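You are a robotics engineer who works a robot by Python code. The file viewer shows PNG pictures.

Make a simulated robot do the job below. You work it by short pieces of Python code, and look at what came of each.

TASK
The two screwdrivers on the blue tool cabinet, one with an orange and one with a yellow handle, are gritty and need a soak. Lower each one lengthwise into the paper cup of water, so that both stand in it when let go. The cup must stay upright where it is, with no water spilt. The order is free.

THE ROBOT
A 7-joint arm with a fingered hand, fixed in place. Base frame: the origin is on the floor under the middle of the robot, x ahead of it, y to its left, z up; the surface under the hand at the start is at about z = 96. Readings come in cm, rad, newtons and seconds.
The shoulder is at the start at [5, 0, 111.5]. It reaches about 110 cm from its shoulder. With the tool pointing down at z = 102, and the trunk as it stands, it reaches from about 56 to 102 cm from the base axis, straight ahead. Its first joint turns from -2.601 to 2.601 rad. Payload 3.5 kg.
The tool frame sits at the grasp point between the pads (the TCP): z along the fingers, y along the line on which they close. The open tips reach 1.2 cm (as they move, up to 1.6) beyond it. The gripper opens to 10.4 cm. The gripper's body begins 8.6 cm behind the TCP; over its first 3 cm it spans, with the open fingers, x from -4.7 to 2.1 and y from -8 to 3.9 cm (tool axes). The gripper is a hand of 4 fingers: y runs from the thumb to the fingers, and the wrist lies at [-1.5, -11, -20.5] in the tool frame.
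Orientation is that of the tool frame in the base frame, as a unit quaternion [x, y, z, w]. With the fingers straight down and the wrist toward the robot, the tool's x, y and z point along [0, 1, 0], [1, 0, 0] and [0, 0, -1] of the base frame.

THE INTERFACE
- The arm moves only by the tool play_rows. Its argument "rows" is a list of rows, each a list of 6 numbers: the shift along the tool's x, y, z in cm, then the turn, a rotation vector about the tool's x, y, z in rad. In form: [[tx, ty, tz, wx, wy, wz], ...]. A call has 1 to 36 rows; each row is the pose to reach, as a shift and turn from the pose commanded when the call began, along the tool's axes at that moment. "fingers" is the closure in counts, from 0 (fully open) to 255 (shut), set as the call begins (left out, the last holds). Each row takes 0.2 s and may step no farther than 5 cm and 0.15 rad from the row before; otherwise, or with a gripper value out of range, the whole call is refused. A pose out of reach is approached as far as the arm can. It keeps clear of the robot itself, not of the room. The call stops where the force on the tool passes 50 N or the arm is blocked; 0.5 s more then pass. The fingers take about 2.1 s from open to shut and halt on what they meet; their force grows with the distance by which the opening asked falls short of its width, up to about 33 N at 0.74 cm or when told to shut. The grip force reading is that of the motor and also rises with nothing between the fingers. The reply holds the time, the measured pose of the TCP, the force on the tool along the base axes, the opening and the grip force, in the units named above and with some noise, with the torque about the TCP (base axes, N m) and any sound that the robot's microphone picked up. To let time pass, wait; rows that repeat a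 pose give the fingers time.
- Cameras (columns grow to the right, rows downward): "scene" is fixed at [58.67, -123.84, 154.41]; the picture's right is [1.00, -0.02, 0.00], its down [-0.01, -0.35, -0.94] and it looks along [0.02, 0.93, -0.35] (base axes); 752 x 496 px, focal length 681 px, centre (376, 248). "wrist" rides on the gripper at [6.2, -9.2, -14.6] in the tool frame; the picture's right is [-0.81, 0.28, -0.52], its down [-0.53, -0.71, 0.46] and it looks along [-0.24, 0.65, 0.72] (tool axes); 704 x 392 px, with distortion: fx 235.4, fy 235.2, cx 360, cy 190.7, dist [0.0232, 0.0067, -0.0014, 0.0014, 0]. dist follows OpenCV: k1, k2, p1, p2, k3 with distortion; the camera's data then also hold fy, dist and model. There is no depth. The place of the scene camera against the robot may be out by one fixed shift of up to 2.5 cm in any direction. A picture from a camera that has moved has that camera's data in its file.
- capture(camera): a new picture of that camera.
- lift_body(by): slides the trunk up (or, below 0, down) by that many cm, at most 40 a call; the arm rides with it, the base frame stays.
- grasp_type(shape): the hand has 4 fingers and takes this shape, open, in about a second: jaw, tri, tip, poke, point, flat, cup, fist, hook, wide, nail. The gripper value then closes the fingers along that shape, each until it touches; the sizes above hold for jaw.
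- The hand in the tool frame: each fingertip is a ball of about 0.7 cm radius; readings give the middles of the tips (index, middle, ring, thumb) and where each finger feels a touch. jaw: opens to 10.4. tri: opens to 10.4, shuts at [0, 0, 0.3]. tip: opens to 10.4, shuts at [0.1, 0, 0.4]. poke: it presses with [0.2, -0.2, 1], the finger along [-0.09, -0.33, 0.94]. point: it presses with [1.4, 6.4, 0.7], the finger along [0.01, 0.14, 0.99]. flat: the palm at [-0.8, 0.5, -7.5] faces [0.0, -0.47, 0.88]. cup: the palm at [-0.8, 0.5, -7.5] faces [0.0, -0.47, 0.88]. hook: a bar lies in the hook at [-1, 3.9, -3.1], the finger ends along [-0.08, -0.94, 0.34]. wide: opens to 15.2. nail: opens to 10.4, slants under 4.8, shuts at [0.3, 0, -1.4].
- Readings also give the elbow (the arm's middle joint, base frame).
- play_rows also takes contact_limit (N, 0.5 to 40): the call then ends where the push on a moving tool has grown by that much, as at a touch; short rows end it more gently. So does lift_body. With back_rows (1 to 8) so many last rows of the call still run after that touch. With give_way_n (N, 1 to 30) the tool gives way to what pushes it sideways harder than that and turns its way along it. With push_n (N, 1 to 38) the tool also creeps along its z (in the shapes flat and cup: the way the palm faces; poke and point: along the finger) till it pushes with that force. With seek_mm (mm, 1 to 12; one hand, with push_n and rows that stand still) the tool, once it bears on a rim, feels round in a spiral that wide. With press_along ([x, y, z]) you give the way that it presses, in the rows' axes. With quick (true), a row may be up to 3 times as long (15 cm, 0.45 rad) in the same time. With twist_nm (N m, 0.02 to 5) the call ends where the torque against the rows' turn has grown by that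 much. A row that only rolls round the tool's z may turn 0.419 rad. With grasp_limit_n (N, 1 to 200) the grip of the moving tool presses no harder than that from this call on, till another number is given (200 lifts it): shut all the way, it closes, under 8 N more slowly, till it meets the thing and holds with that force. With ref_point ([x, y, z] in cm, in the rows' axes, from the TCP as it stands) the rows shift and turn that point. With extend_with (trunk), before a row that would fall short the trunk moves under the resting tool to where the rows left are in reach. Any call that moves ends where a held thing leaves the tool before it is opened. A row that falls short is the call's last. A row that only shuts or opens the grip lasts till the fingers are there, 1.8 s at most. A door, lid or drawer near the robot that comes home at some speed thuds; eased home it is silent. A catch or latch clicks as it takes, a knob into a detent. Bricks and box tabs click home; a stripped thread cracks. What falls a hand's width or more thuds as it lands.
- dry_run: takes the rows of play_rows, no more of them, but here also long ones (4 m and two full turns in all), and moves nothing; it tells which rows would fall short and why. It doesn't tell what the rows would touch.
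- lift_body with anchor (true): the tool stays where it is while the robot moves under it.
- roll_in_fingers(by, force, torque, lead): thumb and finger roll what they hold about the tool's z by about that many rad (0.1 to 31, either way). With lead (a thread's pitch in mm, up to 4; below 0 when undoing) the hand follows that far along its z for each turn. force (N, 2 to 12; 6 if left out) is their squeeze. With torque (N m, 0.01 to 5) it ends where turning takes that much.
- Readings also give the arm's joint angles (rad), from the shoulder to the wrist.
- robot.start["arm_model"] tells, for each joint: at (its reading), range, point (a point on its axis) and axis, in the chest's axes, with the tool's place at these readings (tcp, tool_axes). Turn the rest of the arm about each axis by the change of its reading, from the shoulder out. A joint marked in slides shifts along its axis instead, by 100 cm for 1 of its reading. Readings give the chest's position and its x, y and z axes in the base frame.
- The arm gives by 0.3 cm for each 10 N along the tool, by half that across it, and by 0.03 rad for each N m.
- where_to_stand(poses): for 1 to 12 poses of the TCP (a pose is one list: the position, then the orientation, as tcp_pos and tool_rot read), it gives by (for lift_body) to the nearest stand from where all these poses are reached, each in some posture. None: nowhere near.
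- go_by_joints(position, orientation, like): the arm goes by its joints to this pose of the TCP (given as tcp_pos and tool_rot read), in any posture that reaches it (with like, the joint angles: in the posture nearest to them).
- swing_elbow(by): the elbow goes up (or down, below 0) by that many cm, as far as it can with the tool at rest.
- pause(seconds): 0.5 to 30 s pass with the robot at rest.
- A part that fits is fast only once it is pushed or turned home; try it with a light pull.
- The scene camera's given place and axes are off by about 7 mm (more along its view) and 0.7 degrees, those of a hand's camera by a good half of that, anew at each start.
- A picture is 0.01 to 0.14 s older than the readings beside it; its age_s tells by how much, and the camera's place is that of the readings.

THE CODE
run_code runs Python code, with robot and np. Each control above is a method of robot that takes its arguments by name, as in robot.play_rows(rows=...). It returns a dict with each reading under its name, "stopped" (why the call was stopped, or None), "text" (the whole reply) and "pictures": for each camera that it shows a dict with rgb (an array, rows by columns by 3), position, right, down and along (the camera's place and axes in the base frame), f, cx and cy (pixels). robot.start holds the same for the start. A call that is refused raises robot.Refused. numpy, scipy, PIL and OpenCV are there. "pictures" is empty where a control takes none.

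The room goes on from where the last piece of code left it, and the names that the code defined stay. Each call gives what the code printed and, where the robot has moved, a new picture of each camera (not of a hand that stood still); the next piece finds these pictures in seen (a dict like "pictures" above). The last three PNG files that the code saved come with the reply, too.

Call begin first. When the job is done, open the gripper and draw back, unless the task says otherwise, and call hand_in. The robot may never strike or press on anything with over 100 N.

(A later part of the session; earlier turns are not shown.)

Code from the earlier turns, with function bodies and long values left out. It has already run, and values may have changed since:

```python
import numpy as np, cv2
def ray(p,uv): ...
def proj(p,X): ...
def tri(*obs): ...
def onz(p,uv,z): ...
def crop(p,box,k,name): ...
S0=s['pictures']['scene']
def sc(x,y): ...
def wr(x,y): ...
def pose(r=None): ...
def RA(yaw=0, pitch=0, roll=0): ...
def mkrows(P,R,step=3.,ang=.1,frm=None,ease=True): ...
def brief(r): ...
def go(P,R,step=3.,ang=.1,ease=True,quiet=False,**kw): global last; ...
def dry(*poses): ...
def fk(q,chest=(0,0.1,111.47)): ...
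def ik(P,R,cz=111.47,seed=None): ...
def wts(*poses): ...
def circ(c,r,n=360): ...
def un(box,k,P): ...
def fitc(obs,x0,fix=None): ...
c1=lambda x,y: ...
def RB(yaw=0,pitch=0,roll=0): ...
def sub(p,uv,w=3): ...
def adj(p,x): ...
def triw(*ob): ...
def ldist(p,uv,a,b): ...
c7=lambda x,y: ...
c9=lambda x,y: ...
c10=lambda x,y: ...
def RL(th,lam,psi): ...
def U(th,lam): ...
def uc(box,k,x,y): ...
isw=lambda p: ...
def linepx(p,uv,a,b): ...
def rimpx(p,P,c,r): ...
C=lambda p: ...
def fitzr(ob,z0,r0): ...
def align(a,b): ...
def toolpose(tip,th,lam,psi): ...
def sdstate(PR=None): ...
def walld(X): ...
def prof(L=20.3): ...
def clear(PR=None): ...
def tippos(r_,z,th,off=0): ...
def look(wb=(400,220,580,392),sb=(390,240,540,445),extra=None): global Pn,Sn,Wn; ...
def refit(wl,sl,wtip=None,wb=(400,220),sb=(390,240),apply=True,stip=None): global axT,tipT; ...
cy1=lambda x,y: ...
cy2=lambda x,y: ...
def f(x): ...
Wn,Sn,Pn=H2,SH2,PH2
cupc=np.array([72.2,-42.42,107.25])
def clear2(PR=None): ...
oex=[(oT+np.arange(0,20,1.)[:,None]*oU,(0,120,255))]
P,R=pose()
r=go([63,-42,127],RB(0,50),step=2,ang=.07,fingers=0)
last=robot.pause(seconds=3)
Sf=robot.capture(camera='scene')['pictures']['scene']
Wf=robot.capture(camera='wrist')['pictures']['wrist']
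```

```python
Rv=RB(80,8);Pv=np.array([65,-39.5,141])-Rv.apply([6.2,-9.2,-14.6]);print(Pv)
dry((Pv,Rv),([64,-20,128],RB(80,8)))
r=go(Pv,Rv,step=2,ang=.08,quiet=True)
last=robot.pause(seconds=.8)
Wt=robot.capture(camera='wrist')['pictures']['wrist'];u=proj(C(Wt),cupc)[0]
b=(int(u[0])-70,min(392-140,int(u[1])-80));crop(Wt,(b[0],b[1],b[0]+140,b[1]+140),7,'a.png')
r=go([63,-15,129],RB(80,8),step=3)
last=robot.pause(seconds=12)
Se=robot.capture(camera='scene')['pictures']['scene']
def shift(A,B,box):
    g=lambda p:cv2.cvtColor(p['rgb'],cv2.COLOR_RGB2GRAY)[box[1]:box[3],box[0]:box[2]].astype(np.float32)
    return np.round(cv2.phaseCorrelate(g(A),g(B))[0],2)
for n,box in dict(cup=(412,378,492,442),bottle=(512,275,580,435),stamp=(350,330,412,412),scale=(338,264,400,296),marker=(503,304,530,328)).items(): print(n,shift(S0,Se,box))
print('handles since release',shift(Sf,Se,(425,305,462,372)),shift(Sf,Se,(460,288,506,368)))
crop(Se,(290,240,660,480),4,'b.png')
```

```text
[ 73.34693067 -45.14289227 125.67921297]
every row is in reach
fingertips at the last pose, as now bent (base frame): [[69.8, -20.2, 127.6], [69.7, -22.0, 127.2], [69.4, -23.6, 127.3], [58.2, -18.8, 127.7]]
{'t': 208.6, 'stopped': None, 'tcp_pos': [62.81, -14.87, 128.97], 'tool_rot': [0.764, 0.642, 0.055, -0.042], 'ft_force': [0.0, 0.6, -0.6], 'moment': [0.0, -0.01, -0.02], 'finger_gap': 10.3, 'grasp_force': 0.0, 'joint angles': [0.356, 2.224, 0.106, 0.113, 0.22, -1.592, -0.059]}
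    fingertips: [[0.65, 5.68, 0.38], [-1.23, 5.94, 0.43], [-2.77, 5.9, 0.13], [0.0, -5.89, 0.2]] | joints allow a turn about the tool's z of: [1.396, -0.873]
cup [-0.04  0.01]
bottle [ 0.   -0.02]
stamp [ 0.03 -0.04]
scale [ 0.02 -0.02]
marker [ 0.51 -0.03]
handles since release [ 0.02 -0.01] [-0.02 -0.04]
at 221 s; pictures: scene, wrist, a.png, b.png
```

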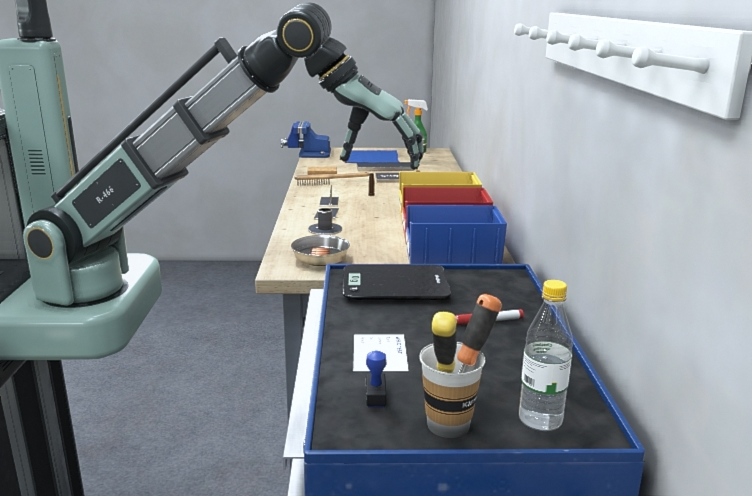

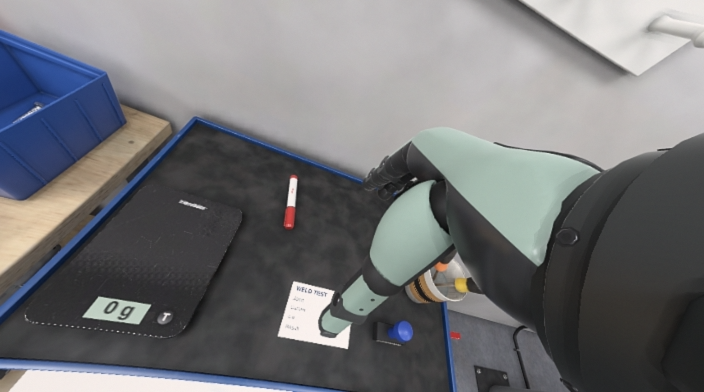

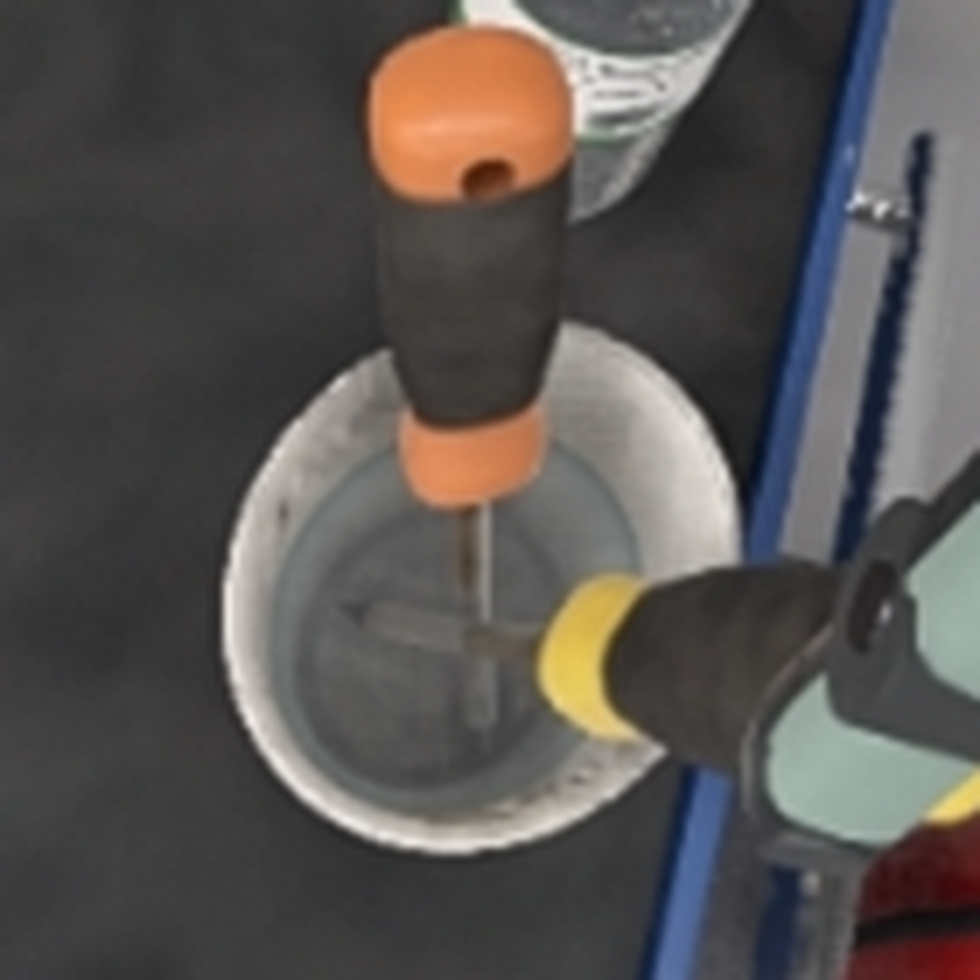

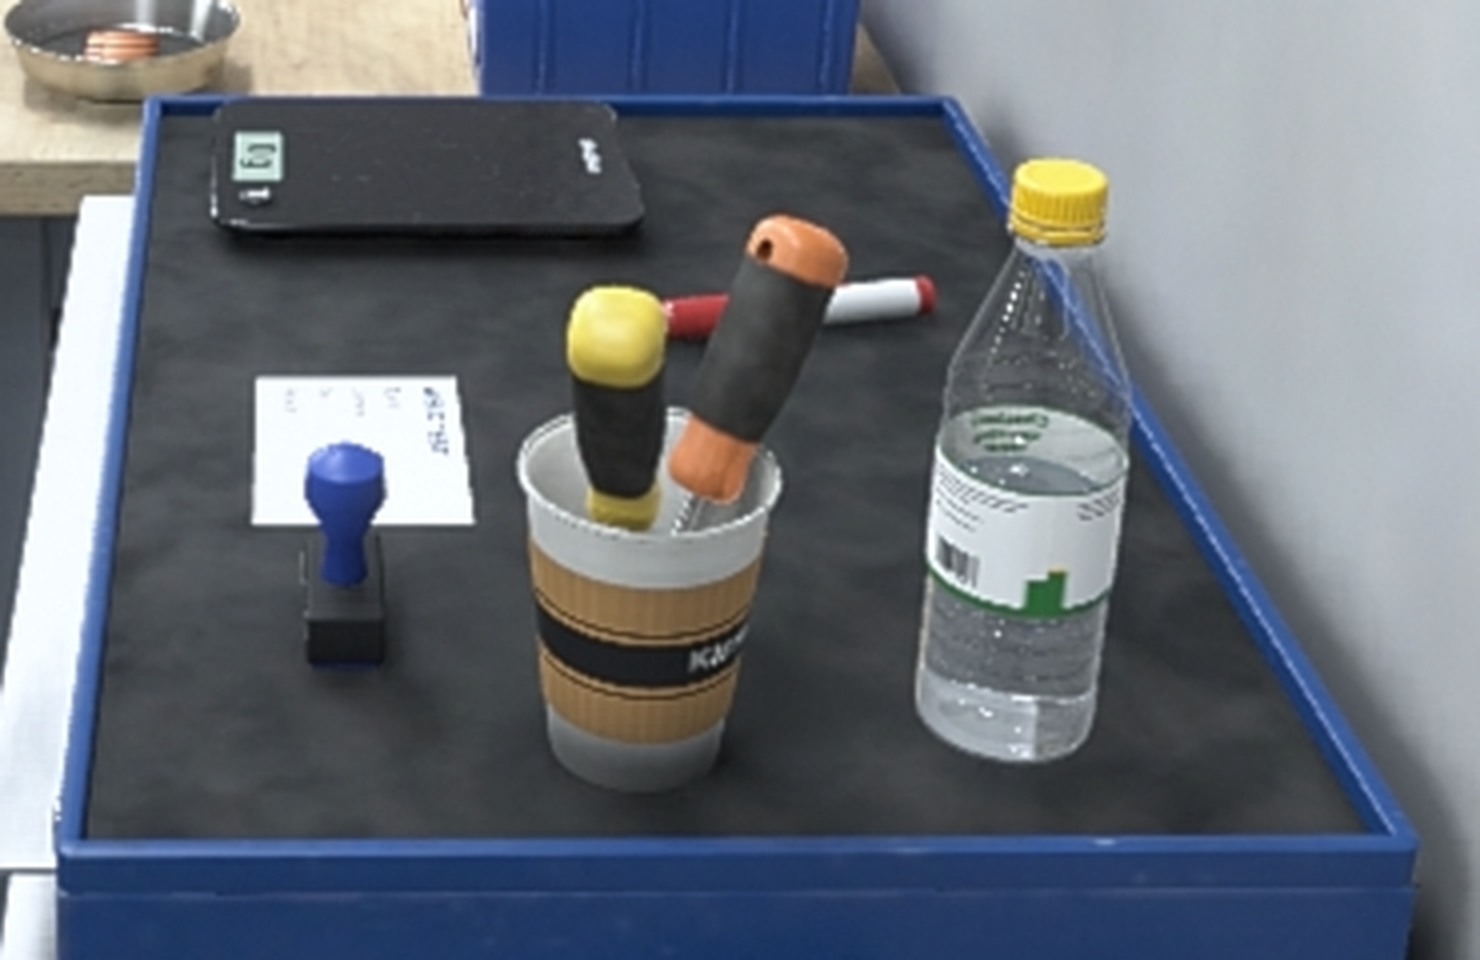

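Request:
hand_in()

```text
Handed in.
```

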